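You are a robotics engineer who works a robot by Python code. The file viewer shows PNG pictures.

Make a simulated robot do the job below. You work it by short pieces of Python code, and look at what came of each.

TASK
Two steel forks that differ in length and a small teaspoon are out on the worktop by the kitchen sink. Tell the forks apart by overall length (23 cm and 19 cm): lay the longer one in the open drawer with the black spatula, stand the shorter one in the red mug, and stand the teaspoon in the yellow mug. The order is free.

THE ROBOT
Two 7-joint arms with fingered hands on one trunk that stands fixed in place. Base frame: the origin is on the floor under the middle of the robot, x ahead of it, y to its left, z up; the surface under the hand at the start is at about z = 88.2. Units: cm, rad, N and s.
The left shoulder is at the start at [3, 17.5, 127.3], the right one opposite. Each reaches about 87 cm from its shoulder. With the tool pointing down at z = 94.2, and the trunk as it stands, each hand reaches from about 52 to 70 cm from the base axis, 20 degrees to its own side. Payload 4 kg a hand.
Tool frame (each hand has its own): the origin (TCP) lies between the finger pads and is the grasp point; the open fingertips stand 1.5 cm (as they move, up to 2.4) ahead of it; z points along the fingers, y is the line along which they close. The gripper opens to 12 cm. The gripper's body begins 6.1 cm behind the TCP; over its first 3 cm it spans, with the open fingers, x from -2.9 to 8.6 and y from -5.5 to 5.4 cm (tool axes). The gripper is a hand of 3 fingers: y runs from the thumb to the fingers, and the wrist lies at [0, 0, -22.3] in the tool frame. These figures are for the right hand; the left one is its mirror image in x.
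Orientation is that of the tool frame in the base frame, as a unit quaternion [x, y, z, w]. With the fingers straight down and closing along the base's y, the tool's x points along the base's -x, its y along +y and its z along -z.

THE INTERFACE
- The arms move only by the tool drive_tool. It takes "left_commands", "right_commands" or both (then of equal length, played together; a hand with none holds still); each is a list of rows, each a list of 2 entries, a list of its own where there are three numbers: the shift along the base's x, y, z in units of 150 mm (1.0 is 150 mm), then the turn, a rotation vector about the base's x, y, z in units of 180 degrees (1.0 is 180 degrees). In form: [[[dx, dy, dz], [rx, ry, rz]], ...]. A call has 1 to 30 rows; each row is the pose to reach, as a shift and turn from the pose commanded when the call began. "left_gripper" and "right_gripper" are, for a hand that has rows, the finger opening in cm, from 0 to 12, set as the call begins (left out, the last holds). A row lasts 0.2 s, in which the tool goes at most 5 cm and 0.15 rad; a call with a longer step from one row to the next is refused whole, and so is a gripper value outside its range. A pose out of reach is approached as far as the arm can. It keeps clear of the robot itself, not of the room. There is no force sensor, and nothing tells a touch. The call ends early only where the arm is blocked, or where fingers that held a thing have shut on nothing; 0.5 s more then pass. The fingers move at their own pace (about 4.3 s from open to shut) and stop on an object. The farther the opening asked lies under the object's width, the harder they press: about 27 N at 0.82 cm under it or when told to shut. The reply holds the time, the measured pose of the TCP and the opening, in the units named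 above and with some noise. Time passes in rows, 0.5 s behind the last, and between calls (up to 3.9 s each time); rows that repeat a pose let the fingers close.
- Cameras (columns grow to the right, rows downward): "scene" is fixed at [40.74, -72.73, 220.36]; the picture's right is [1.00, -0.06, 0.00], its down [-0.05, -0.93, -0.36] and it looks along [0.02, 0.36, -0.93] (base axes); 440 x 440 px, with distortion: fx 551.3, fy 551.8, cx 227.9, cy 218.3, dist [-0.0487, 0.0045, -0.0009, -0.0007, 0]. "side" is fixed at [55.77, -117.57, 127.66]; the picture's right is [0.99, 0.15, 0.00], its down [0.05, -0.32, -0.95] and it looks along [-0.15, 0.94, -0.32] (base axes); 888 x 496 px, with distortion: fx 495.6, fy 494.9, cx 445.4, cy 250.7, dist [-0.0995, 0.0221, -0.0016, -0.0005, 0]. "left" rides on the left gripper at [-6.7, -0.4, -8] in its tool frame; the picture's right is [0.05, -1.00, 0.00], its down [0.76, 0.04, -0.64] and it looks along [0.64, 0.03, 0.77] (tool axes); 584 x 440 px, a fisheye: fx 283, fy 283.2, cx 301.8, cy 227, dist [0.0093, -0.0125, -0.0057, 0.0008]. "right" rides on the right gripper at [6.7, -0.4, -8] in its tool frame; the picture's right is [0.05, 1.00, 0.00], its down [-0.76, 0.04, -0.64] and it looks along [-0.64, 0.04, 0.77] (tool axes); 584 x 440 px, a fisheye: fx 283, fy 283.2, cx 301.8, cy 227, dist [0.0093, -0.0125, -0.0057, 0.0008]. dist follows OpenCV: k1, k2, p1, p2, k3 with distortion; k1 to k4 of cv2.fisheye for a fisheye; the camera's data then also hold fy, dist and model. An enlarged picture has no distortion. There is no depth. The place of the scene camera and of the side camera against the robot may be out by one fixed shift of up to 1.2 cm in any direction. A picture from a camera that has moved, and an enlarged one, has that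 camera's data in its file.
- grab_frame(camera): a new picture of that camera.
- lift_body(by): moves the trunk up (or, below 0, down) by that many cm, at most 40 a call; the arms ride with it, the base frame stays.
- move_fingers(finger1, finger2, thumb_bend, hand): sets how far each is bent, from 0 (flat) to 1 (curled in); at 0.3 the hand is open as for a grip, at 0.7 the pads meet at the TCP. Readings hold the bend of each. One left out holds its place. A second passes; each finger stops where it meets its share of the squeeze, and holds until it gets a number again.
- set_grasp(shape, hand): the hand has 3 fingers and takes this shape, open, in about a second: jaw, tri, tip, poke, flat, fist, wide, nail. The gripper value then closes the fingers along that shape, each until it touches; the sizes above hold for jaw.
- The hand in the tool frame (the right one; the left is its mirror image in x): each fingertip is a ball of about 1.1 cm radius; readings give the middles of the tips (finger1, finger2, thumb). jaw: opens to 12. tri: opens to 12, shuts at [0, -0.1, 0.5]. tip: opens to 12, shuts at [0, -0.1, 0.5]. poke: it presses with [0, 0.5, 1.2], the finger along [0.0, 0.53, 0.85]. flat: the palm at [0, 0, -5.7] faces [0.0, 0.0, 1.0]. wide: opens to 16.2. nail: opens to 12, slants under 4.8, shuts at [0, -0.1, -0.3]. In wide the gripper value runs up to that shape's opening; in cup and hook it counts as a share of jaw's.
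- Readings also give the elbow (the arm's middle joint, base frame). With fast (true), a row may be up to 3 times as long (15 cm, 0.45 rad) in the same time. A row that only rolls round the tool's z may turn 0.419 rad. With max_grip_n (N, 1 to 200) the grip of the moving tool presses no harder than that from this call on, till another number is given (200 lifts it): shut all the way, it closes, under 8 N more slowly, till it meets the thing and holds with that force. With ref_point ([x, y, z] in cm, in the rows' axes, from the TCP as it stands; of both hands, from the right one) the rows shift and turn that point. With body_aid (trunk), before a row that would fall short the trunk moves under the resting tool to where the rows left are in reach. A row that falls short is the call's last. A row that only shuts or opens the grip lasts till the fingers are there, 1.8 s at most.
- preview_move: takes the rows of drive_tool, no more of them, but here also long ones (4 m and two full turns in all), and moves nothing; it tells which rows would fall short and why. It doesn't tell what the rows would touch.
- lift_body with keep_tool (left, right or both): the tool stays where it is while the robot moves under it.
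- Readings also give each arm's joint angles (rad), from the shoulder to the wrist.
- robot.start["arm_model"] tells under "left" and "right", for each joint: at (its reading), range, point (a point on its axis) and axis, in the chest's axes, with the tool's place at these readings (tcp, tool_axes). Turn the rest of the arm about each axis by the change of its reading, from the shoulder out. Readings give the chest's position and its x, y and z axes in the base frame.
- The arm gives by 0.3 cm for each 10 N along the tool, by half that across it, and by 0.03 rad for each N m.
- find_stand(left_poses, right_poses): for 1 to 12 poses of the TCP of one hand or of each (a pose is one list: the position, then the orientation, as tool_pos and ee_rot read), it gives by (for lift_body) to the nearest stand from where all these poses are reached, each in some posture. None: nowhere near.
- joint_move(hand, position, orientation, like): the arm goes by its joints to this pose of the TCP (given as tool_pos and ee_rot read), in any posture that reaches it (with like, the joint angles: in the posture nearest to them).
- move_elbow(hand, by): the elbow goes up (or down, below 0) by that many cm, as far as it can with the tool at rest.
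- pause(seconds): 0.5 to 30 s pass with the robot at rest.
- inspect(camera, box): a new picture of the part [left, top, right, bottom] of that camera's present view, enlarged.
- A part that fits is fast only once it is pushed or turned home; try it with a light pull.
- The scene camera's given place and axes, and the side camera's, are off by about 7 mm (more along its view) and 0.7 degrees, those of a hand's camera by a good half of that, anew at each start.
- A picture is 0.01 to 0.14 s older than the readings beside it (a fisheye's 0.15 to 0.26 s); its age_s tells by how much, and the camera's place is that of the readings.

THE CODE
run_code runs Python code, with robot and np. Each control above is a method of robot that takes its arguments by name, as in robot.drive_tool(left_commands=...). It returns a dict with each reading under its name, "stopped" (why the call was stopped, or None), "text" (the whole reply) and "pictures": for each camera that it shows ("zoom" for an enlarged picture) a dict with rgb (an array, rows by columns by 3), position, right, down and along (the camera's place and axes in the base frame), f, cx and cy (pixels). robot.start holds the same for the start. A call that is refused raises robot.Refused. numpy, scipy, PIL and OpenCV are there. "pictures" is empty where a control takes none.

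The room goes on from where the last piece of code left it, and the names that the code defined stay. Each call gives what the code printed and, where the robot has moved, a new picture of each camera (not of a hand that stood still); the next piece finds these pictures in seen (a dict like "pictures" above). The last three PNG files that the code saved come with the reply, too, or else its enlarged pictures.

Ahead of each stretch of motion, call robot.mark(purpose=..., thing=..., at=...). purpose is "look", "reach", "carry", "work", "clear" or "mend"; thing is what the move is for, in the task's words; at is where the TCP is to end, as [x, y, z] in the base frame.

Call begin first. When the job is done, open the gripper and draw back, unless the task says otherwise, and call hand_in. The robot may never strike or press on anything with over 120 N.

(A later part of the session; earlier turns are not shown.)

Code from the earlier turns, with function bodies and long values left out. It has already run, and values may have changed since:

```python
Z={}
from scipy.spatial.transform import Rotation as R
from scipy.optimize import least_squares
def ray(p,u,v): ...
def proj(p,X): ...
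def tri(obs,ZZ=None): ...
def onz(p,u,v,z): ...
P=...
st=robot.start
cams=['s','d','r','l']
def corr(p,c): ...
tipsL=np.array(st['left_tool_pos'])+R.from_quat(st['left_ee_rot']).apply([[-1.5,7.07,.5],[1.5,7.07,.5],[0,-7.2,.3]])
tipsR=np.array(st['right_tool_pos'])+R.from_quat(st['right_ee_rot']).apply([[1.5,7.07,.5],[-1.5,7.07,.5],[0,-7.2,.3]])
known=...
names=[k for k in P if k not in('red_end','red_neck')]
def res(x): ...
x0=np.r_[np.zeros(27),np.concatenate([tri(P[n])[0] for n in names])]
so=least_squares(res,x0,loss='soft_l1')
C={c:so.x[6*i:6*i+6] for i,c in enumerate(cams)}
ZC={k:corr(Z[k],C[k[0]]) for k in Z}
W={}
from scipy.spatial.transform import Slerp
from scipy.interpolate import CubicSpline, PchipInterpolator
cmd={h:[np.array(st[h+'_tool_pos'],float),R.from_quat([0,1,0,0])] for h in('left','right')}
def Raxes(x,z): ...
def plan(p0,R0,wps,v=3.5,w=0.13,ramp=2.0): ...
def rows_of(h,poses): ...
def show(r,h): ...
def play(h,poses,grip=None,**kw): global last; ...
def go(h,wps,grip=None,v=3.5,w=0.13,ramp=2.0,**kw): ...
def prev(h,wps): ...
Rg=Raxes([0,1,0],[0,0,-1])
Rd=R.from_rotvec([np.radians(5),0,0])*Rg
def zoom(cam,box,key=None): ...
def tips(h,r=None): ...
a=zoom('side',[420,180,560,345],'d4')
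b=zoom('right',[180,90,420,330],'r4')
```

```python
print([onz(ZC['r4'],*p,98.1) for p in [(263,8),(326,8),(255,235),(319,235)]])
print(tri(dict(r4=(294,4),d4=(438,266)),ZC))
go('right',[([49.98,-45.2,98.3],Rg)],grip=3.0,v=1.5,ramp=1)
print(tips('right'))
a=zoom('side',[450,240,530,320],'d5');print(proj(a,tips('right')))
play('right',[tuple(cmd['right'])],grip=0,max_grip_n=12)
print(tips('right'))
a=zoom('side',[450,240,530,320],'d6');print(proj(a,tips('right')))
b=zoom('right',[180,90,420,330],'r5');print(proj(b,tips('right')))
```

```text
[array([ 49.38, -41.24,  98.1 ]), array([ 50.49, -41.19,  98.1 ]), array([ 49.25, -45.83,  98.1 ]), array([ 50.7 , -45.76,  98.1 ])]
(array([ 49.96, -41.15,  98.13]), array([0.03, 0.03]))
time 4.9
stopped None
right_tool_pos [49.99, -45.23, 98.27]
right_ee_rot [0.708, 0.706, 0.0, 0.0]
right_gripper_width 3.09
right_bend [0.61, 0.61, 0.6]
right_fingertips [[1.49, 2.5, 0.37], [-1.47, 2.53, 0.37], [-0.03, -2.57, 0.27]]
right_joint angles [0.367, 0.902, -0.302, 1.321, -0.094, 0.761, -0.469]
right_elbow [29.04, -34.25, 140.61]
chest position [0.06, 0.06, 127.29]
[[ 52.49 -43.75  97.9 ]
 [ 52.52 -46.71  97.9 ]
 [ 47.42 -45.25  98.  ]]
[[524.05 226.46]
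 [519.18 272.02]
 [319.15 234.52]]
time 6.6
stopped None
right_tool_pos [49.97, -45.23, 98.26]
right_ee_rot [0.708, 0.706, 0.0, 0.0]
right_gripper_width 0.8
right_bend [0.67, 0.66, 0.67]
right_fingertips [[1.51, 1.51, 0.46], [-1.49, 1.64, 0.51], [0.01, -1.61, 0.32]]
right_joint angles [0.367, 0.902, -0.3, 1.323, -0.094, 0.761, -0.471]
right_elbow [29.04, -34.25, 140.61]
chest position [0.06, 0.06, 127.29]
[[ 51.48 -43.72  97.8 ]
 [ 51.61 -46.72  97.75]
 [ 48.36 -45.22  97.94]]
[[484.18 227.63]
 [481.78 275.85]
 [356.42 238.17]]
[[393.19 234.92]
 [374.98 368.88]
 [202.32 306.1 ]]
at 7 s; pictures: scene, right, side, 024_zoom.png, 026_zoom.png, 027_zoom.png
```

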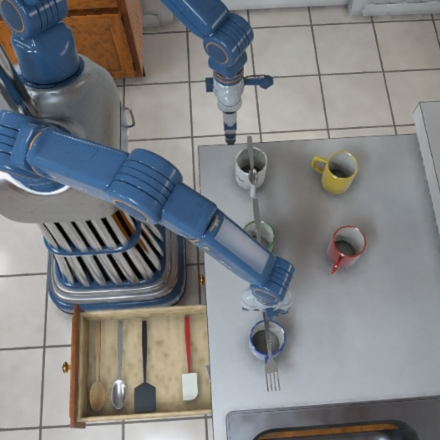

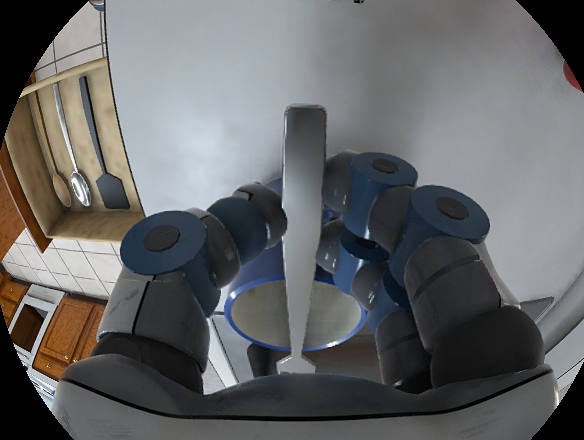

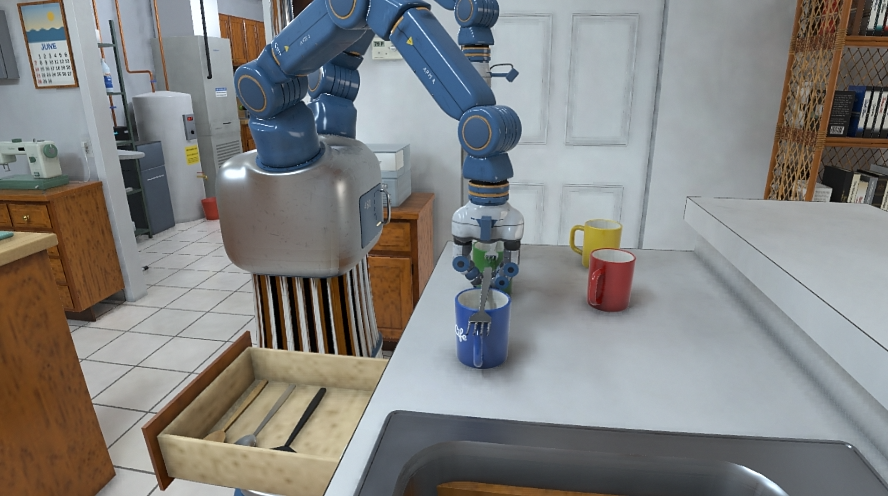

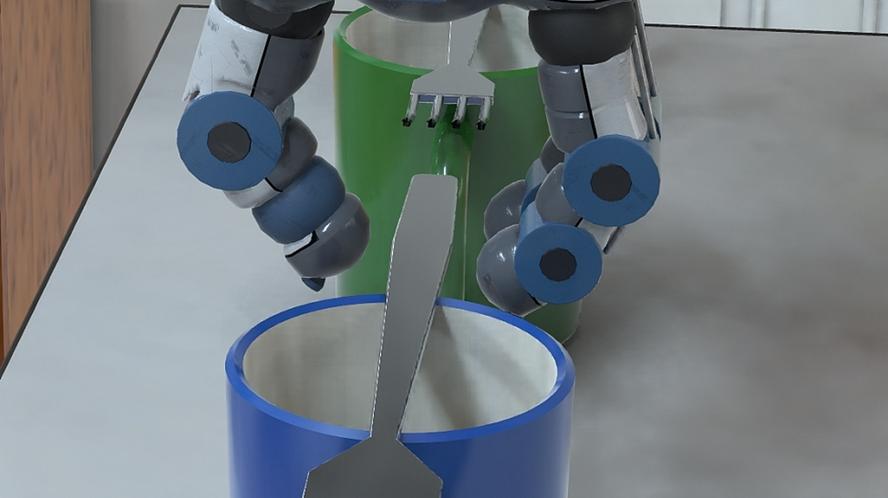

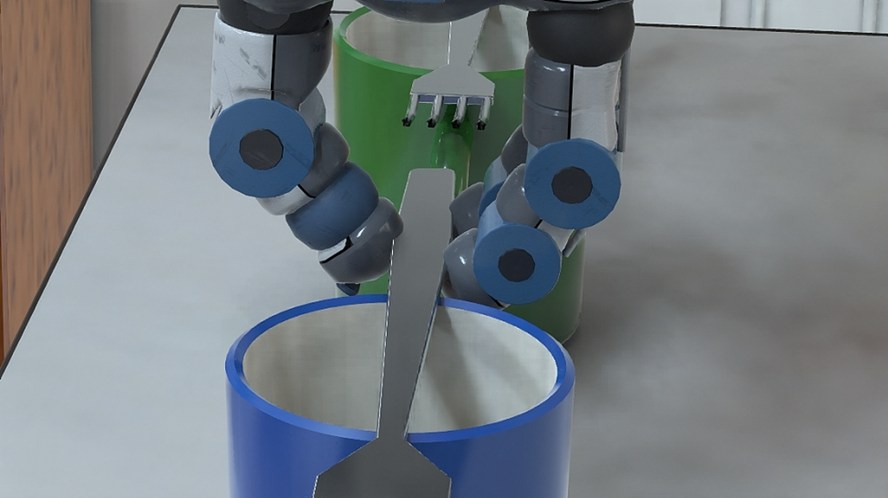

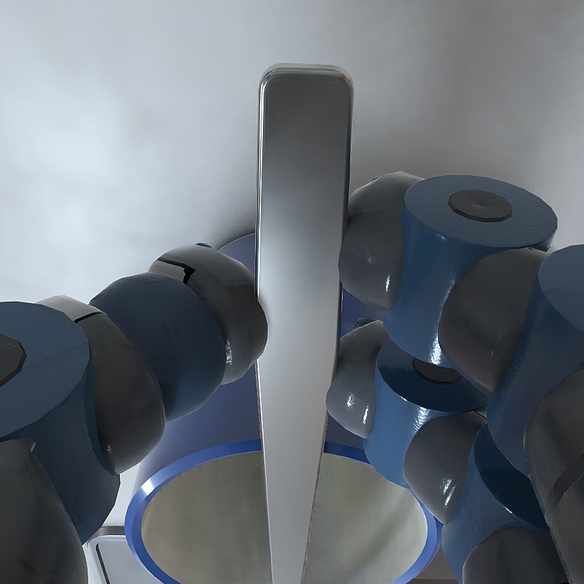

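```python
robot.mark(purpose='carry',thing='longer fork',at=[25,-45.9,73.3])
go('right',[([49.98,-45.2,101.5],Rg)],v=1.2,ramp=1.5)
a=zoom('side',[430,220,550,345],'d7');print(proj(a,tips('right')))
b=zoom('right',[180,90,420,400],'r6');print(proj(b,tips('right')))
c=zoom('scene',[205,275,330,400],'s8')
```

```text
time 7.8
stopped stopped in row 5 (right hand): the held thing left the tool; the commanded pose is now the measured one
right_tool_pos [49.89, -45.1, 101.49]
right_ee_rot [0.708, 0.706, 0.001, 0.001]
right_gripper_width 0.01
right_bend [0.65, 0.65, 0.7]
right_fingertips [[1.49, 0.84, 0.67], [-1.46, 0.78, 0.72], [-0.03, -0.99, 0.35]]
right_joint angles [0.342, 0.838, -0.307, 1.34, -0.103, 0.81, -0.464]
right_elbow [28.02, -33.87, 142.27]
chest position [0.06, 0.06, 127.29]
[[452.04 151.99]
 [444.99 179.63]
 [402.42 155.48]]
[[338.69 167.38]
 [322.96 266.49]
 [253.17 228.68]]
at 8 s; pictures: scene, right, side, 030_zoom.png, 031_zoom.png, 032_zoom.png
```

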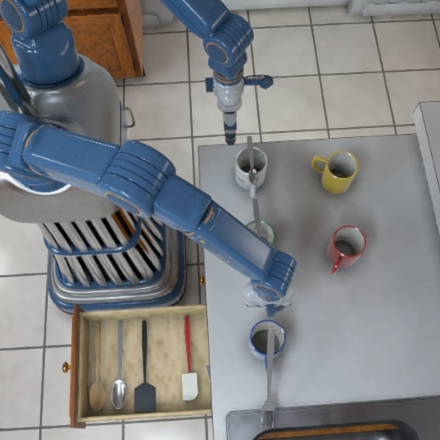

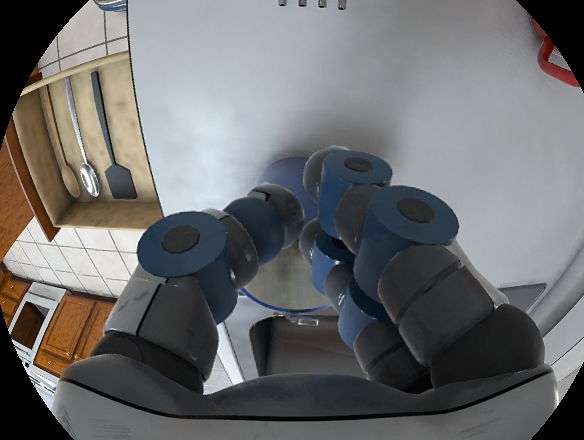

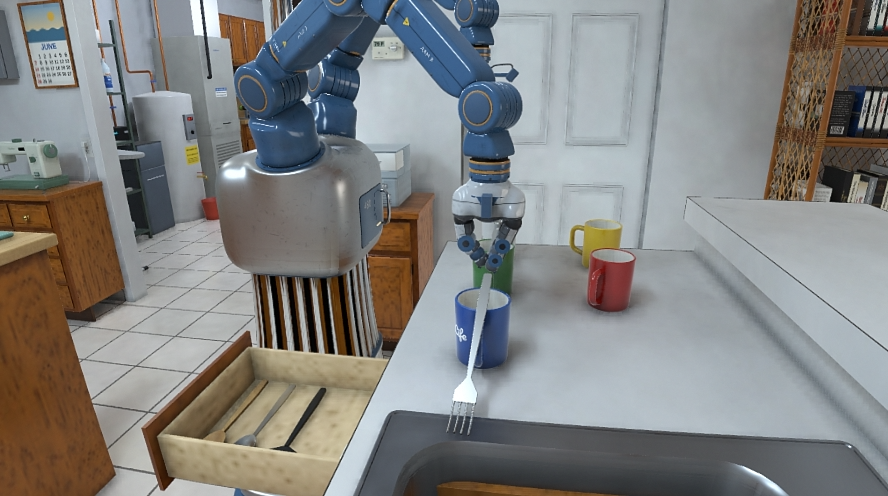

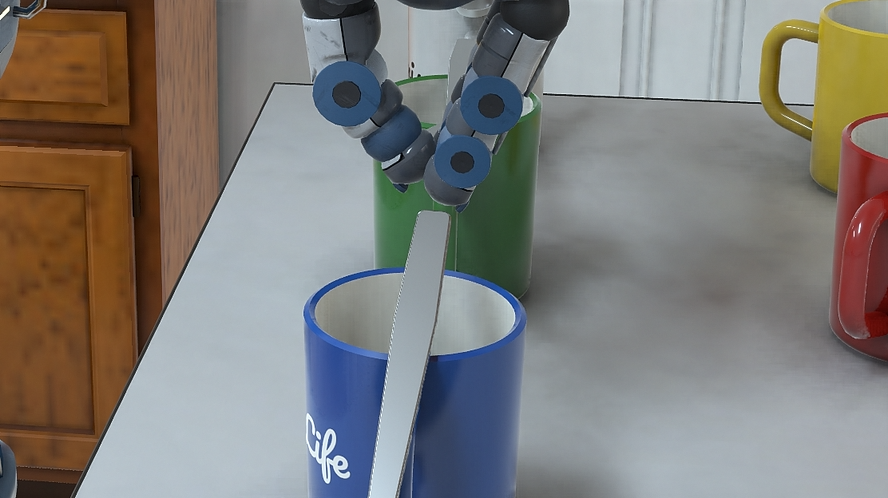

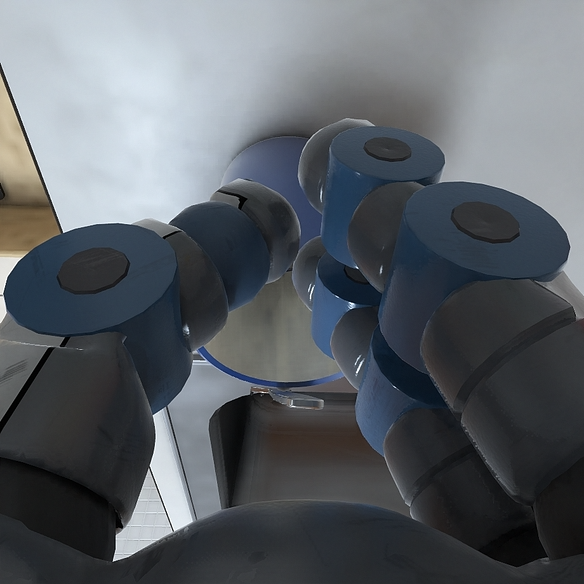

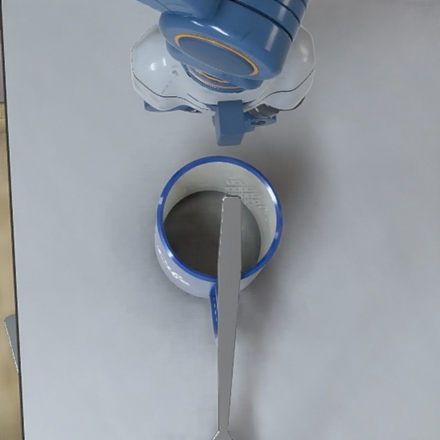

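```python
cmd['right']=[np.array([49.95,-45.17,101.49]),Rg]
a=zoom('side',[410,260,530,445],'d8')
c=zoom('scene',[215,315,330,430],'s9')
d=zoom('side',[425,365,505,445],'d9')
```

```text
at 8 s; pictures: 034_zoom.png, 035_zoom.png, 036_zoom.png
```

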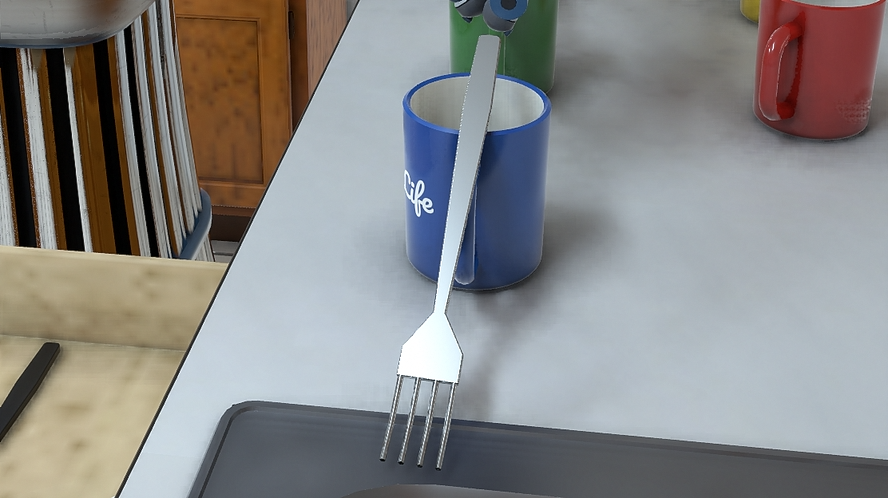

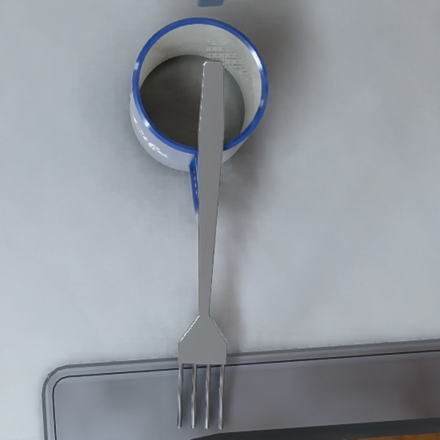

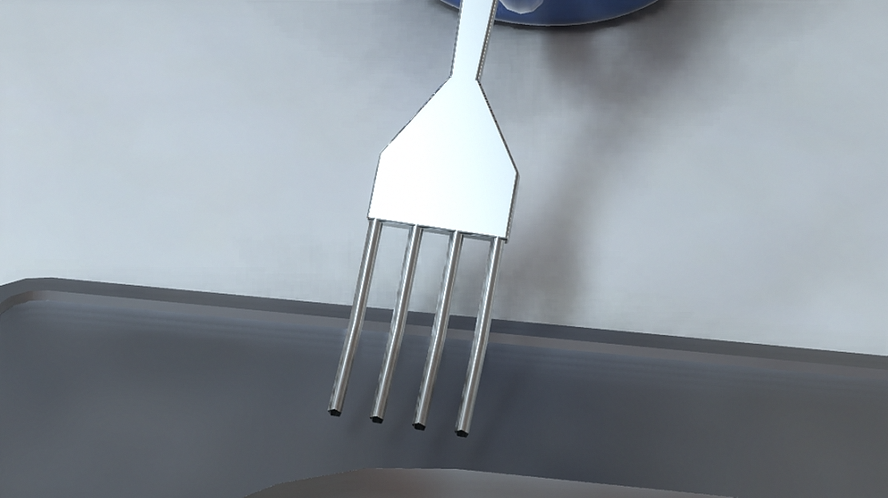

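```python
F={}
for n,o in {'end':dict(s9=(213,62),d8=(489,36)),'endL':dict(s9=(204,63),d8=(479,36)),'endR':dict(s9=(222,63),d8=(499,38)),'neck':dict(s9=(204,316),d9=(464,78)),'shL':dict(s9=(179,343),d9=(380,154)),'shR':dict(s9=(227,343),d9=(517,175)),'bL':dict(s9=(178,363),d9=(368,218)),'bR':dict(s9=(226,364),d9=(507,238)),'t1':dict(s9=(179,427),d9=(334,412)),'t4':dict(s9=(220,429),d9=(461,433))}.items():
    F[n],e=tri(o,ZC);print(n,F[n],e)
u=F['end']-F['neck'];print(np.linalg.norm(u),u/np.linalg.norm(u),np.degrees(np.arcsin(u[2]/np.linalg.norm(u))))
print('basin edge',onz(ZC['d9'],420,468,88.4),'flange edge',onz(ZC['d9'],420,312,88.3))
a=zoom('side',[450,270,515,380],'d10')
c=zoom('scene',[235,320,305,390],'s10')
b=zoom('right',[260,285,345,345],'r7')
```

```text
end [ 50.63 -51.84 101.54] [0.03 0.03]
endL [ 50.1  -51.86 101.52] [0.03 0.03]
endR [ 51.15 -51.92 101.48] [0.01 0.01]
neck [ 49.52 -65.09  92.99] [0.01 0.01]
shL [ 47.99 -66.45  91.96] [0.02 0.02]
shR [ 50.79 -66.63  91.89] [0.04 0.04]
bL [ 47.89 -67.53  91.21] [0.01 0.01]
bR [ 50.69 -67.76  91.22] [0.02 0.02]
t1 [ 47.75 -71.03  89.39] [0.01 0.01]
t4 [ 50.18 -71.29  89.42] [0.01 0.01]
15.811129776947146 [0.07 0.84 0.54] 32.71348099033952
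basin edge [ 49.4  -71.15  88.4 ] flange edge [ 48.81 -66.52  88.3 ]
at 8 s; pictures: 037_zoom.png, 038_zoom.png, 039_zoom.png
```

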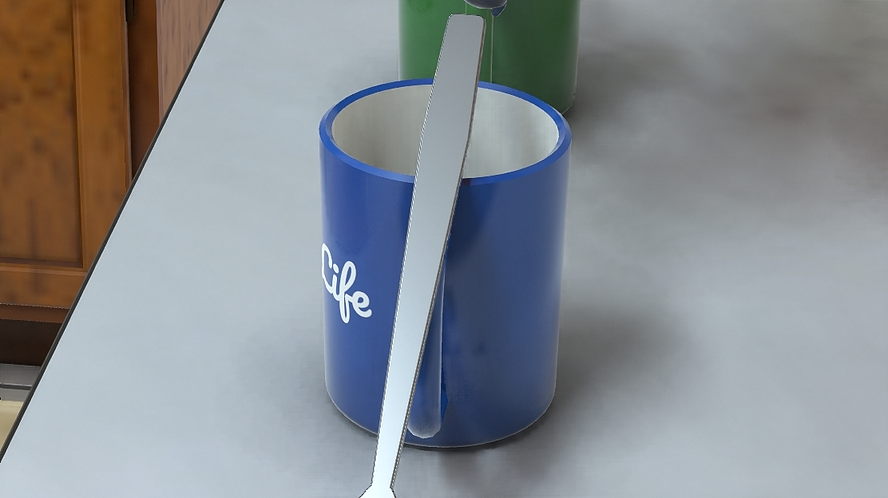

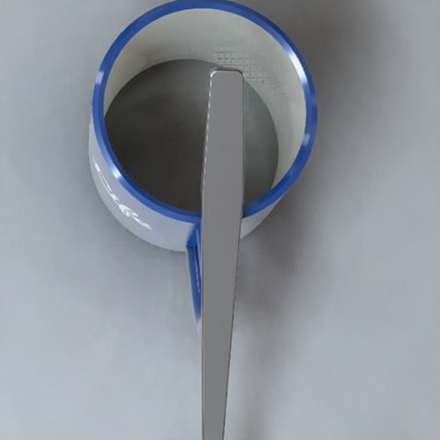

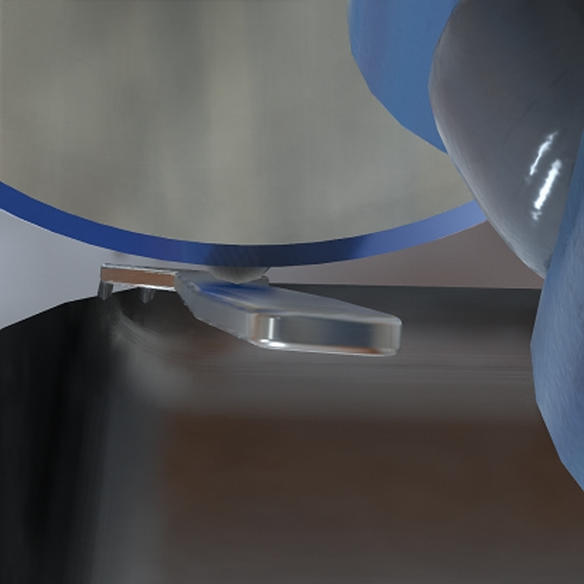

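```python
print('same place as before?',proj(ZC['d7'],F['end']))
for z in (88.2,88.6,89.0,89.2,89.4):
    print(z,'flange top edge',onz(ZC['d9'],560,338,z)[:2],onz(ZC['d9'],560,326,z)[:2],onz(ZC['s9'],250,364,z)[:2],onz(ZC['s9'],250,352,z)[:2],'basin',onz(ZC['d9'],480,469,z)[:2],onz(ZC['s9'],230,433,z)[:2])
for z in (92,93,94,95,96): print(z,'mug handle',onz(ZC['r1'],205,310,z),onz(ZC['s3'],214,338,z))
print('green handle',tri(dict(r2=(89,200),s2=(220,345)),ZC))
for p in [(515,140),(520,105),(532,93),(550,93),(520,155),(546,170)]:
    o,d=ray(ZC['d1'],*p);hd=onz(ZC['s5'],140,62,96)-W['yel'];hd[2]=0;hd/=np.linalg.norm(hd);nn=np.cross(hd,[0,0,1])
    X=o+d*((W['yel']-o)@nn)/(d@nn);print('yellow handle outline r,z',(X-W['yel'])@hd,X[2],hd)
u=(F['end']-F['neck']);u/=np.linalg.norm(u);w=np.cross(u,[0,0,1]);w/=np.linalg.norm(w);n=np.cross(w,u);print(u,w,n)
def hand_spheres(op,h='right'):
    a=op/2;S=[]
    S+=[(0,-1.15-a,.3,1.15),(0,-1.3-a,1.45,.35),(0,-1.95-a*.9,-.6,1.3)]
    for x in(-.6,.6): S+=[(x,-3.35-a*.95,-2.1,1.5)]
    S+=[(0,-3.5-a*.4,-4,1.55),(0,-3.6,-5.5,1.6)]
    for x in(-1.5,1.5): S+=[(x,1.05+a,.5,1.15),(x,1.3+a,1.7,.35),(x,1.8+a,.1,1.4),(x,3.0+a*1.1,-2,1.55),(x,3.6+a*.4,-4,1.3),(x,3.9,-5.5,1.4)]
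    for y in(-2.7,0,2.7):
        for z in(-8,-10.5): S+=[(0,y,z,3.3)]
    S+=[(0,0,-14,3.6),(0,0,-18,4.6),(0,0,-22.3,5.2)]
    m=1 if h=='right' else -1
    S+=[(m*8,0,-9.9,1.9),(m*5,0,-10,1),(-m*4.6,0,-8.6,1.2),(-m*4.6,0,-10.6,1.2)]
    return np.array(S)
mugs={k:W[k][:2] for k in('blue','green','white','red','yel')}
hdir={'blue':[-.04,-1],'green':[0,-1],'white':[0,-1],'red':(onz(ZC['s5'],200,410,95)-W['red'])[:2],'yel':hd[:2]}
def clear(p,Q,op,h='right'):
    S=hand_spheres(op,h);X=p+Q.apply(S[:,:3]);r=S[:,3];out={}
    dx=np.maximum(36.5-X[:,0],0);out['top']=(np.hypot(dx,np.maximum(X[:,2]-88.2,0))-r).min()
    out['flange']=(np.sqrt(np.maximum(39.5-X[:,0],0)**2+np.maximum(X[:,1]+66.5,0)**2+np.maximum(X[:,2]-89.2,0)**2)-r).min()
    for k,c in mugs.items():
        rad=np.linalg.norm(X[:,:2]-c,axis=1)
        out[k]=(np.hypot(np.maximum(abs(rad-3.82)-.22,0),np.maximum(X[:,2]-97.8,0))-r).min()
        e=np.array(hdir[k],float);e/=np.linalg.norm(e)
        H=np.array([[*(c+e*a),z] for a,z in[(4.3,95.9),(5,95.9),(5.7,95.8),(6.3,95.2),(6.6,94.3),(6.7,93.4),(6.7,92.5),(6.4,91.7),(5.6,91),(4.5,90.6)]])
        out[k+'_h']=(np.linalg.norm(X[:,None]-H,axis=2)-r[:,None]-.58).min()
    return {k:round(float(v),2) for k,v in out.items() if v<3}
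for s in (12,12.5,13):
  for th in (70,75,80,85):
    t=np.radians(th);Q=Raxes(u,np.sin(t)*w-np.cos(t)*n);G=F['end']-s*u-0.15*n;p=G-Q.apply([0,0,.47])
    print(s,th,p,clear(p,Q,2.0))
```

```text
same place as before? [433.86 212.41]
88.2 flange top edge [ 51.69 -66.78] [ 51.66 -66.41] [ 52.41 -67.75] [ 52.48 -67.07] basin [ 50.5  -70.78] [ 50.84 -71.54]
88.6 flange top edge [ 51.72 -67.28] [ 51.69 -66.92] [ 52.37 -67.77] [ 52.44 -67.09] basin [ 50.54 -71.24] [ 50.81 -71.55]
89.0 flange top edge [ 51.76 -67.79] [ 51.73 -67.42] [ 52.34 -67.78] [ 52.4 -67.1] basin [ 50.59 -71.71] [ 50.77 -71.55]
89.2 flange top edge [ 51.77 -68.04] [ 51.74 -67.68] [ 52.32 -67.79] [ 52.38 -67.11] basin [ 50.61 -71.94] [ 50.76 -71.55]
89.4 flange top edge [ 51.79 -68.29] [ 51.76 -67.93] [ 52.3  -67.79] [ 52.37 -67.12] basin [ 50.63 -72.17] [ 50.74 -71.55]
92 mug handle [ 51.52 -61.63  92.  ] [ 49.54 -59.21  92.  ]
93 mug handle [ 51.02 -61.1   93.  ] [ 49.47 -59.3   93.  ]
94 mug handle [ 50.53 -60.57  94.  ] [ 49.39 -59.4   94.  ]
95 mug handle [ 50.03 -60.03  95.  ] [ 49.32 -59.5   95.  ]
96 mug handle [ 49.54 -59.5   96.  ] [ 49.25 -59.6   96.  ]
green handle (array([ 50.11, -35.83,  92.15]), array([0.14, 0.14]))
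yellow handle outline r,z 7.15929807580696 92.16709412173387 [-0.91  0.42  0.  ]
yellow handle outline r,z 6.96975533620412 95.40582570881395 [-0.91  0.42  0.  ]
yellow handle outline r,z 6.003132425327803 96.64303450344362 [-0.91  0.42  0.  ]
yellow handle outline r,z 4.444093412153941 96.889170308684 [-0.91  0.42  0.  ]
yellow handle outline r,z 6.601067705010219 90.87806179074762 [-0.91  0.42  0.  ]
yellow handle outline r,z 4.185718838944924 89.94793638767118 [-0.91  0.42  0.  ]
[0.07 0.84 0.54] [ 1.   -0.08  0.  ] [-0.05 -0.54  0.84]
12 70 [ 49.35 -61.87  95.06] {'top': 2.24, 'blue': 2.26, 'blue_h': -0.09}
12 75 [ 49.34 -61.85  95.03] {'top': 1.96, 'blue': 1.97, 'blue_h': -0.18}
12 80 [ 49.33 -61.82  94.99] {'top': 1.71, 'blue': 1.7, 'blue_h': -0.26}
12 85 [ 49.33 -61.8   94.96] {'top': 1.48, 'flange': 2.87, 'blue': 1.44, 'blue_h': -0.35}
12.5 70 [ 49.31 -62.29  94.79] {'top': 1.97, 'blue': 2.64, 'blue_h': 0.33}
12.5 75 [ 49.3  -62.27  94.76] {'top': 1.69, 'blue': 2.36, 'blue_h': 0.26}
12.5 80 [ 49.29 -62.24  94.72] {'top': 1.44, 'blue': 2.09, 'blue_h': 0.16}
12.5 85 [ 49.29 -62.22  94.69] {'top': 1.21, 'flange': 2.51, 'blue': 1.83, 'blue_h': -0.03}
13 70 [ 49.28 -62.71  94.52] {'top': 1.7, 'blue_h': 0.71}
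13 75 [ 49.27 -62.68  94.49] {'top': 1.42, 'blue': 2.75, 'blue_h': 0.62}
13 80 [ 49.26 -62.66  94.45] {'top': 1.17, 'flange': 2.82, 'blue': 2.48, 'blue_h': 0.52}
13 85 [ 49.26 -62.64  94.42] {'top': 0.94, 'flange': 2.18, 'blue': 2.23, 'blue_h': 0.36}
at 8 s; pictures: none, as the robot has not moved
```

```python
t=np.radians(80);QL=Raxes(u,np.sin(t)*w-np.cos(t)*n);GL=F['end']-12.9*u-0.15*n;pL=GL-QL.apply([0,-.05,.47])
def seg_clear(p,Q,op,A,B,rad,h='right'):
    S=hand_spheres(op,h);X=p+Q.apply(S[:,:3]);d=B-A
    tt=np.clip((X-A)@d/(d@d),0,1);return round(float((np.linalg.norm(X-A-tt[:,None]*d,axis=1)-S[:,3]-rad).min()),2)
def mix(A,B,f): return Slerp([0,1],R.concatenate([A,B]))(f)
wps=[([42,-48.5,103],mix(Rg,QL,.25)),([40.5,-58.5,97.5],mix(Rg,QL,.8)),(pL-4.2*w,QL)]
pl=plan(*cmd['right'],wps,v=2.5,w=.12)
for p,Q in pl: print(p,clear(p,Q,2.0),seg_clear(p,Q,2,F['end'],F['end']-23*u,.8))
print(robot.preview_move(right_commands=rows_of('right',pl+[(pL,QL)]))['text'])
```

```text
[ 49.19 -45.37 101.7 ] {'blue': 2.55} 2.93
[ 47.67 -45.79 102.06] {'blue': 2.61} 2.32
[ 45.39 -46.5  102.52] {} 2.44
[ 43.19 -47.43 102.87] {} 3.59
[ 41.97 -48.58 103.  ] {} 4.47
[ 41.58 -49.77 102.79] {} 4.83
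[ 41.25 -51.09 102.27] {} 5.19
[ 40.98 -52.51 101.51] {} 5.3
[ 40.78 -53.99 100.59] {} 5.62
[ 40.62 -55.49  99.58] {} 5.76
[ 40.53 -56.98  98.54] {} 5.88
[ 40.5  -58.41  97.56] {} 6.0
[ 41.36 -59.86  96.52] {} 5.29
[ 43.17 -61.11  95.51] {'top': 2.43} 3.68
[ 44.45 -61.87  94.87] {'top': 1.66} 2.59
[ 45.09 -62.26  94.55] {'top': 1.27} 2.08
every row is in reach
right fingertips at the last pose, as now bent (base frame): [[50.2, -61.8, 95.9], [50.0, -64.3, 94.3], [49.5, -62.1, 93.7]]
at 8 s; pictures: scene, side
```

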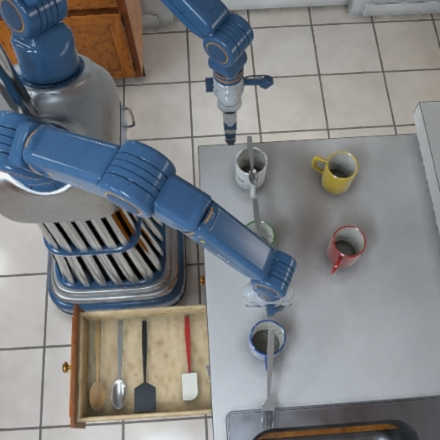

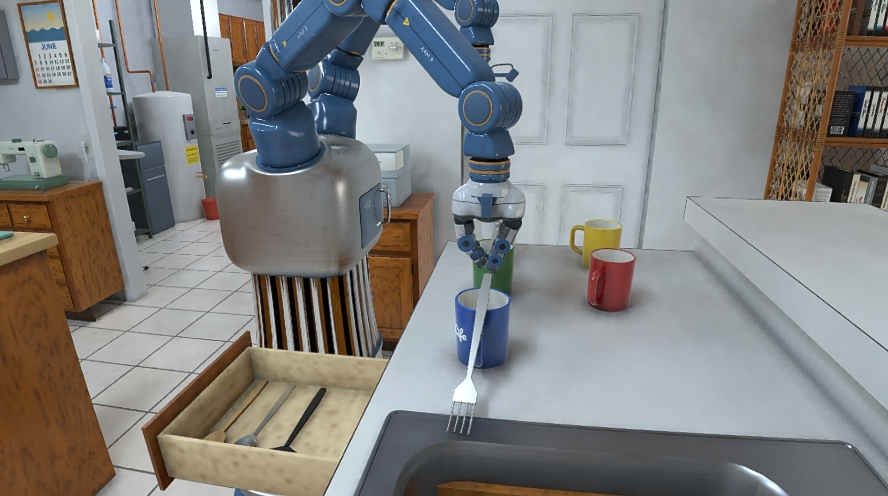

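```python
robot.mark(purpose='mend',thing='longer fork',at=pL.tolist())
cmd['right']=[np.array([49.93,-45.14,101.49]),Rg]
play('right',pl,grip=2.0)
print('want',cmd['right'][0],cmd['right'][1].as_quat().round(4).tolist())
a=zoom('side',[380,290,530,445],'d11');print(proj(a,tips('right')),proj(a,F['neck']),proj(a,F['t1']),proj(a,GL))
b=zoom('right',[180,90,420,330],'r8');print(proj(b,tips('right')),proj(b,F['neck']),proj(b,GL))
c=zoom('scene',[215,315,330,430],'s11');print(proj(c,tips('right')))
```

```text
time 11.5
stopped None
right_tool_pos [45.17, -62.34, 94.66]
right_ee_rot [0.662, 0.365, 0.578, 0.307]
right_gripper_width 1.87
right_bend [0.63, 0.63, 0.64]
right_fingertips [[1.63, 2.16, 0.48], [-1.56, 2.06, 0.46], [-0.02, -2.15, 0.36]]
right_joint angles [1.726, 1.588, 1.189, 1.155, 0.443, 0.581, -1.787]
right_elbow [1.44, -48.06, 114.01]
chest position [0.04, 0.06, 127.29]
want [ 45.09 -62.26  94.55] [0.6635, 0.3644, 0.5763, 0.3079]
[[409.08 137.09]
 [392.62 210.57]
 [395.03 219.29]] [486.55 277.92] [418.67 452.33] [499.18 211.5 ]
[[448.77 223.96]
 [407.83 370.68]
 [182.34 301.05]] [322.8  300.13] [326.62 196.21]
[[143.34 261.48]
 [141.46 311.81]
 [125.77 251.86]]
at 12 s; pictures: scene, right, side, 043_zoom.png, 044_zoom.png, 045_zoom.png
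```

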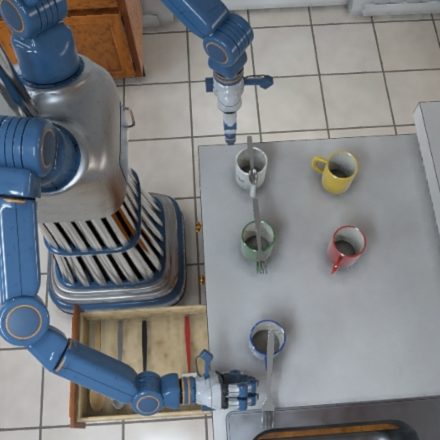

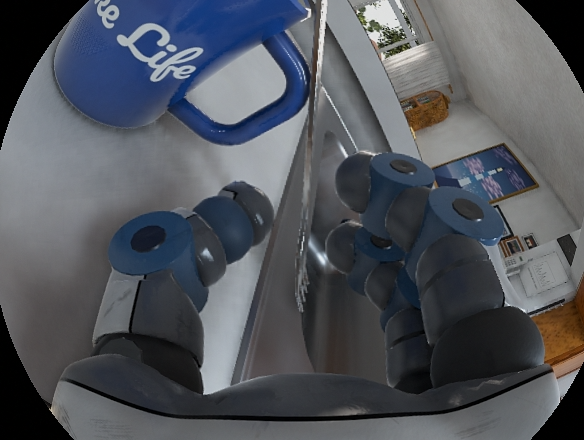

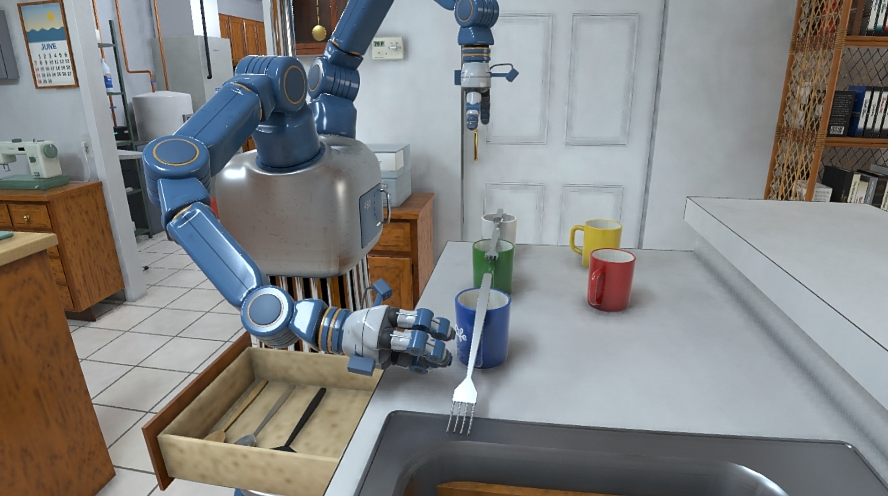

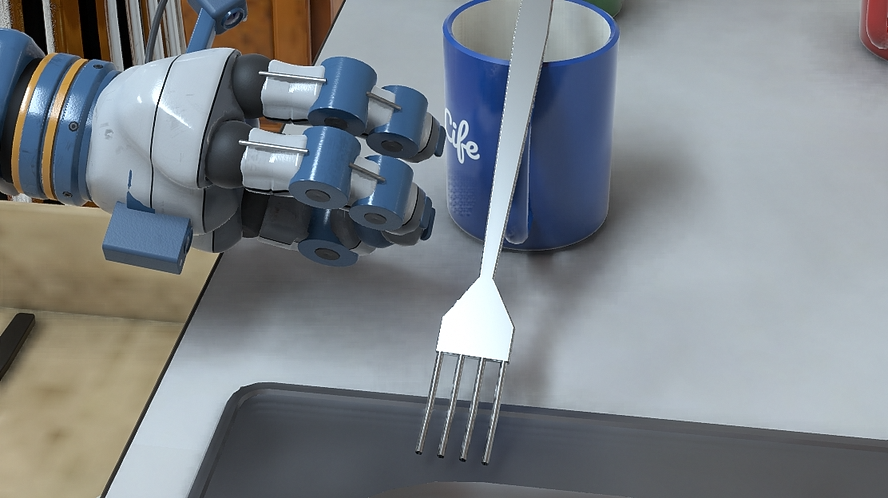

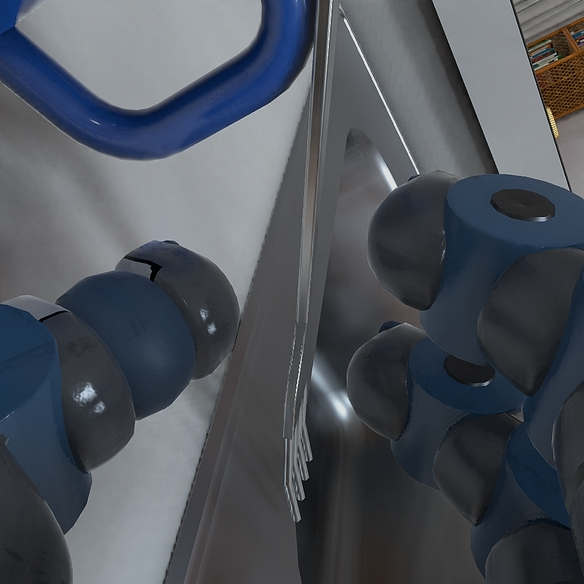

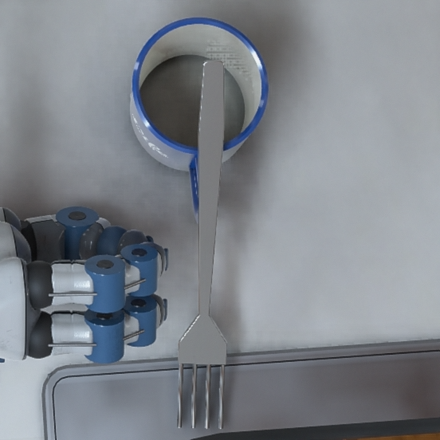

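```python
cmd['right'][0]=cmd['right'][0]+np.array([.06,-.06,.08])
go('right',[(pL-0.12*n,QL)],v=1.0,ramp=1.5)
print('want',cmd['right'][0])
a=zoom('side',[430,310,515,395],'d12');print(proj(a,tips('right')),proj(a,F['neck']),proj(a,GL))
b=zoom('right',[180,90,420,330],'r9');print(proj(b,tips('right')),proj(b,F['neck']),proj(b,GL),b['f'])
c=zoom('scene',[232,355,305,428],'s12');print(proj(c,tips('right')),proj(c,GL))
print('tips in fork frame (u,w,n)',(tips('right')-GL)@np.c_[u,w,n])
```

```text
time 13.0
stopped None
right_tool_pos [49.21, -62.55, 94.38]
right_ee_rot [0.663, 0.366, 0.577, 0.306]
right_gripper_width 1.87
right_bend [0.63, 0.63, 0.64]
right_fingertips [[1.63, 2.16, 0.48], [-1.56, 2.06, 0.46], [-0.02, -2.15, 0.36]]
right_joint angles [1.602, 1.607, 1.189, 1.021, 0.447, 0.586, -1.758]
right_elbow [5.34, -47.72, 113.59]
chest position [0.05, 0.06, 127.29]
want [ 49.28 -62.54  94.45]
[[463.14 165.57]
 [437.96 302.86]
 [429.12 316.75]] [421.44 394.32] [444.63 272.44]
[[449.64 231.  ]
 [408.5  377.22]
 [181.39 308.58]] [311.34 419.77] [314.07 305.29] 592.0
[[235.05 172.06]
 [231.33 251.02]
 [202.99 157.05]] [221.22 184.72]
tips in fork frame (u,w,n) [[ 1.58  0.33  2.  ]
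 [-1.61  0.3   1.91]
 [-0.07 -0.55 -2.22]]
at 13 s; pictures: scene, right, side, 048_zoom.png, 049_zoom.png, 050_zoom.png
```

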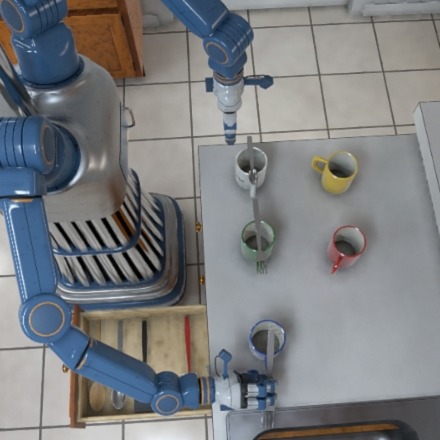

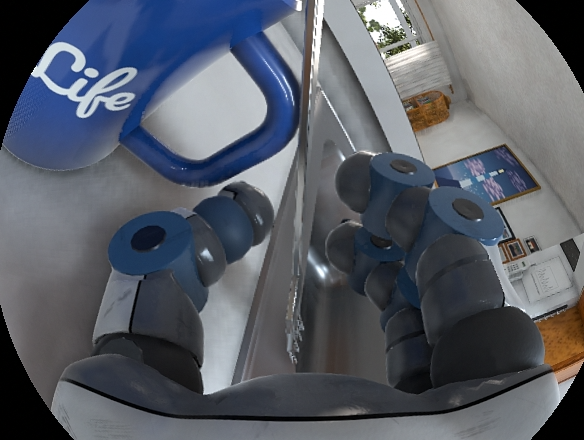

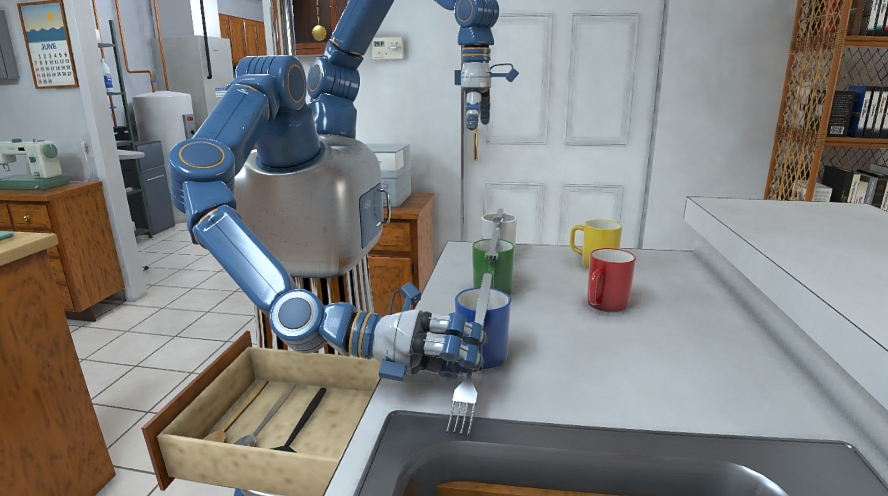

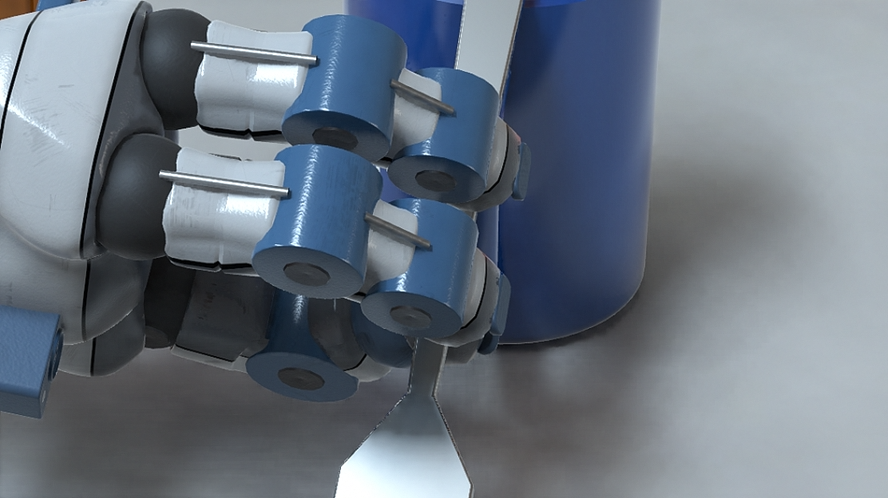

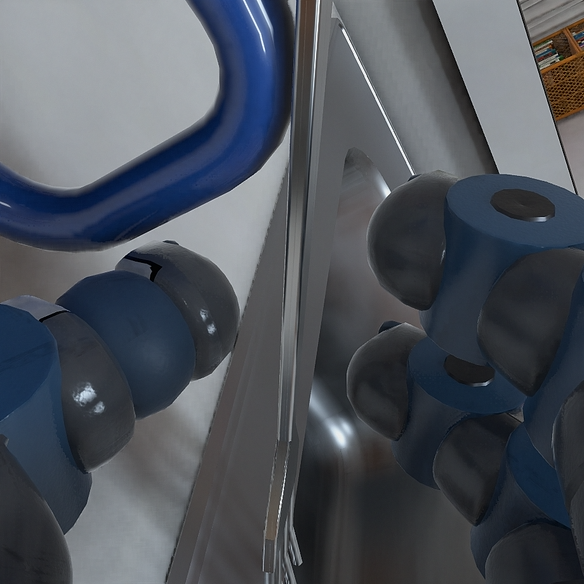

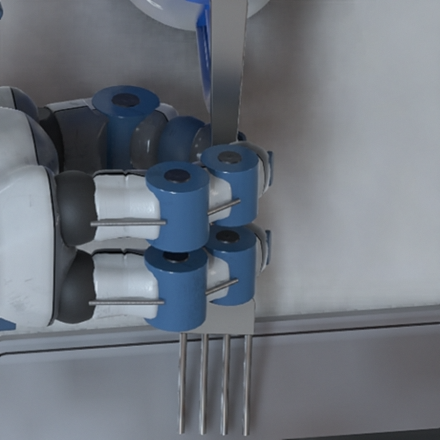

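```python
play('right',[tuple(cmd['right'])],grip=0,max_grip_n=7)
a=zoom('side',[410,260,530,445],'d13');print(proj(a,tips('right')),proj(a,F['neck']),proj(a,GL))
b=zoom('right',[180,90,420,330],'r10')
c=zoom('scene',[215,315,330,430],'s13')
print('tips in fork frame (u,w,n)',(tips('right')-GL)@np.c_[u,w,n])
```

```text
time 14.3
stopped None
right_tool_pos [49.23, -62.56, 94.41]
right_ee_rot [0.663, 0.365, 0.577, 0.307]
right_gripper_width 0.14
right_bend [0.66, 0.66, 0.71]
right_fingertips [[1.61, 0.96, 0.73], [-1.55, 1.15, 0.89], [-0.08, -1.09, 0.25]]
right_joint angles [1.604, 1.607, 1.19, 1.023, 0.447, 0.585, -1.759]
right_elbow [5.34, -47.72, 113.59]
chest position [0.06, 0.06, 127.29]
[[461.87 220.47]
 [454.97 280.41]
 [442.81 268.71]] [439.53 312.95] [450.15 257.1 ]
tips in fork frame (u,w,n) [[ 1.57  0.38  0.81]
 [-1.59  0.58  0.97]
 [-0.12 -0.44 -1.12]]
at 14 s; pictures: scene, right, side, 053_zoom.png, 054_zoom.png, 055_zoom.png
```

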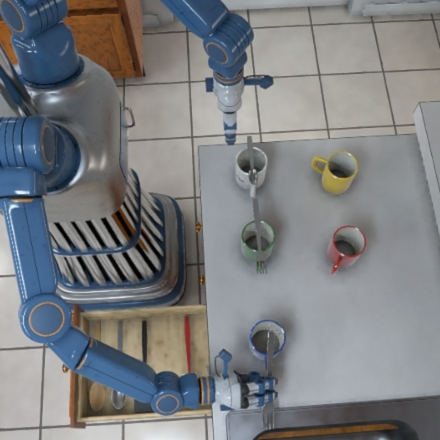

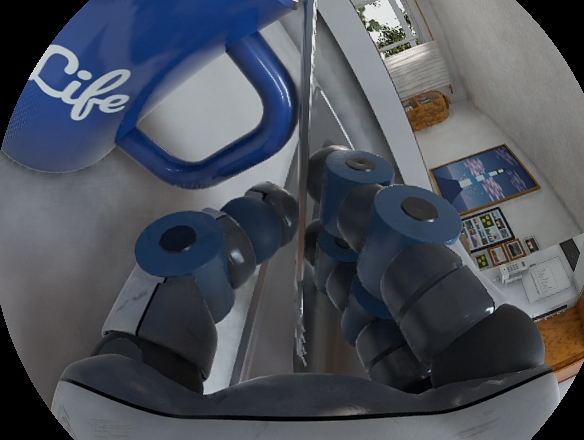

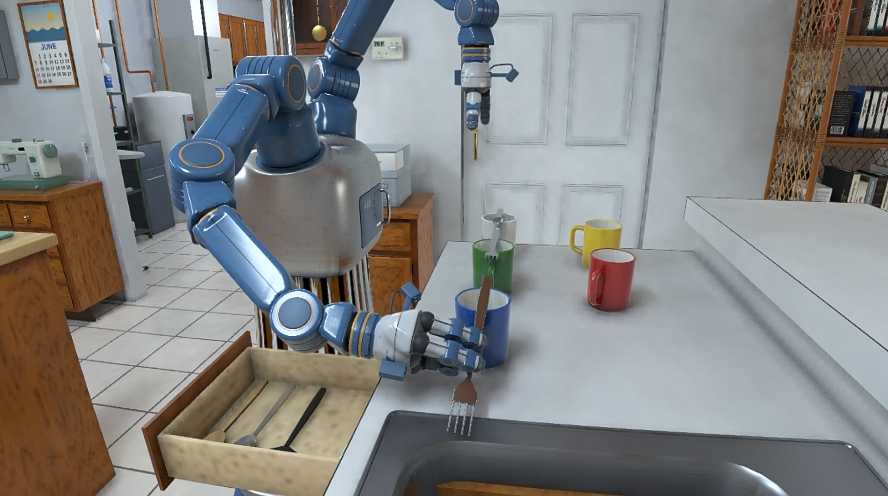

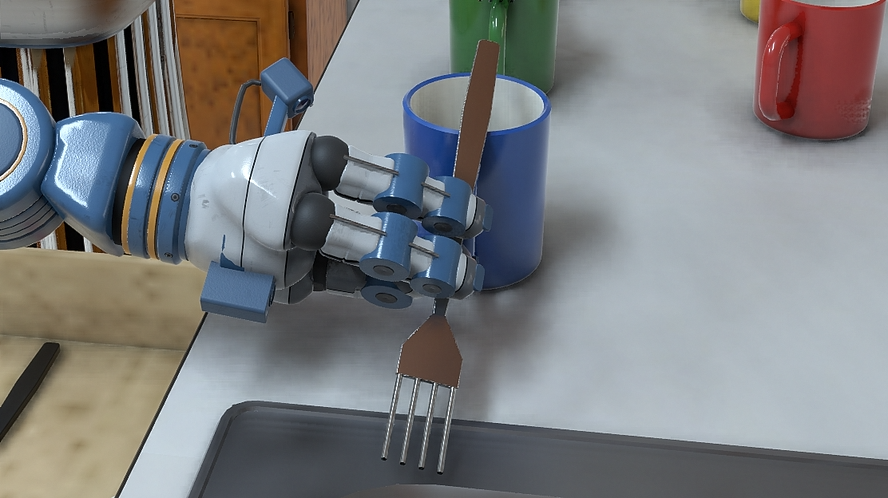

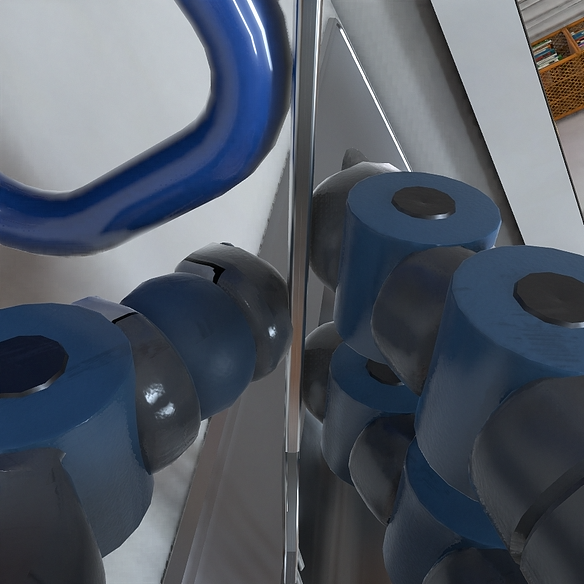

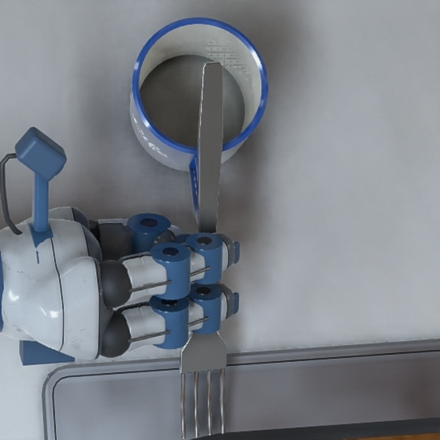

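```python
a=zoom('side',[425,365,505,445],'d14')
c=zoom('scene',[232,355,305,428],'s14')
b=zoom('right',[255,140,365,290],'r11');print(proj(b,tips('right')))
```

```text
[[393.82 131.49]
 [370.8  380.02]
 [162.83 303.46]]
at 14 s; pictures: 057_zoom.png, 058_zoom.png, 059_zoom.png
```

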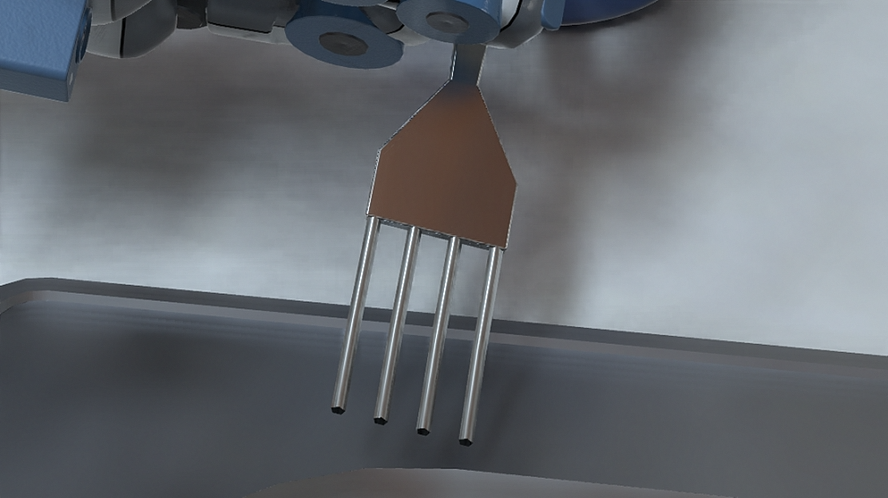

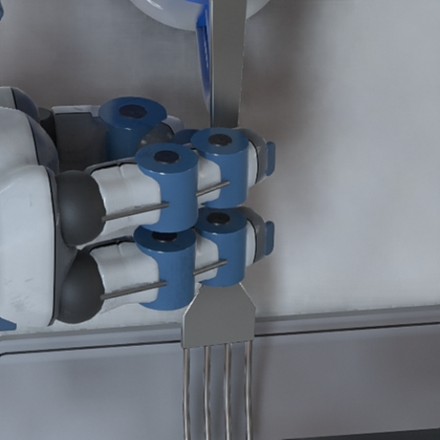

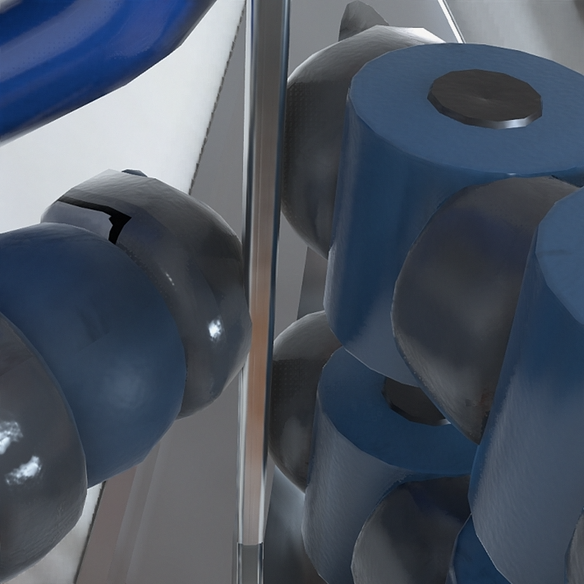

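```python
robot.mark(purpose='carry',thing='longer fork',at=[25,-54.6,74])
p0=cmd['right'][0].copy()
go('right',[(p0+[-.3,.2,1.0],QL),(p0+[-2.5,.8,3.0],QL)],v=.9,ramp=2)
a=zoom('side',[390,240,530,445],'d15')
b=zoom('right',[255,140,365,290],'r12')
c=zoom('scene',[205,310,320,425],'s15')
```

```text
time 16.2
stopped None
right_tool_pos [46.75, -61.71, 97.32]
right_ee_rot [0.663, 0.365, 0.577, 0.307]
right_gripper_width 0.05
right_bend [0.65, 0.64, 0.71]
right_fingertips [[1.59, 0.97, 0.86], [-1.5, 0.92, 0.8], [-0.08, -1.09, 0.25]]
right_joint angles [1.73, 1.546, 1.216, 1.239, 0.457, 0.503, -1.773]
right_elbow [1.23, -48.8, 115.36]
chest position [0.04, 0.05, 127.29]
at 16 s; pictures: scene, right, side, 061_zoom.png, 062_zoom.png, 063_zoom.png
```

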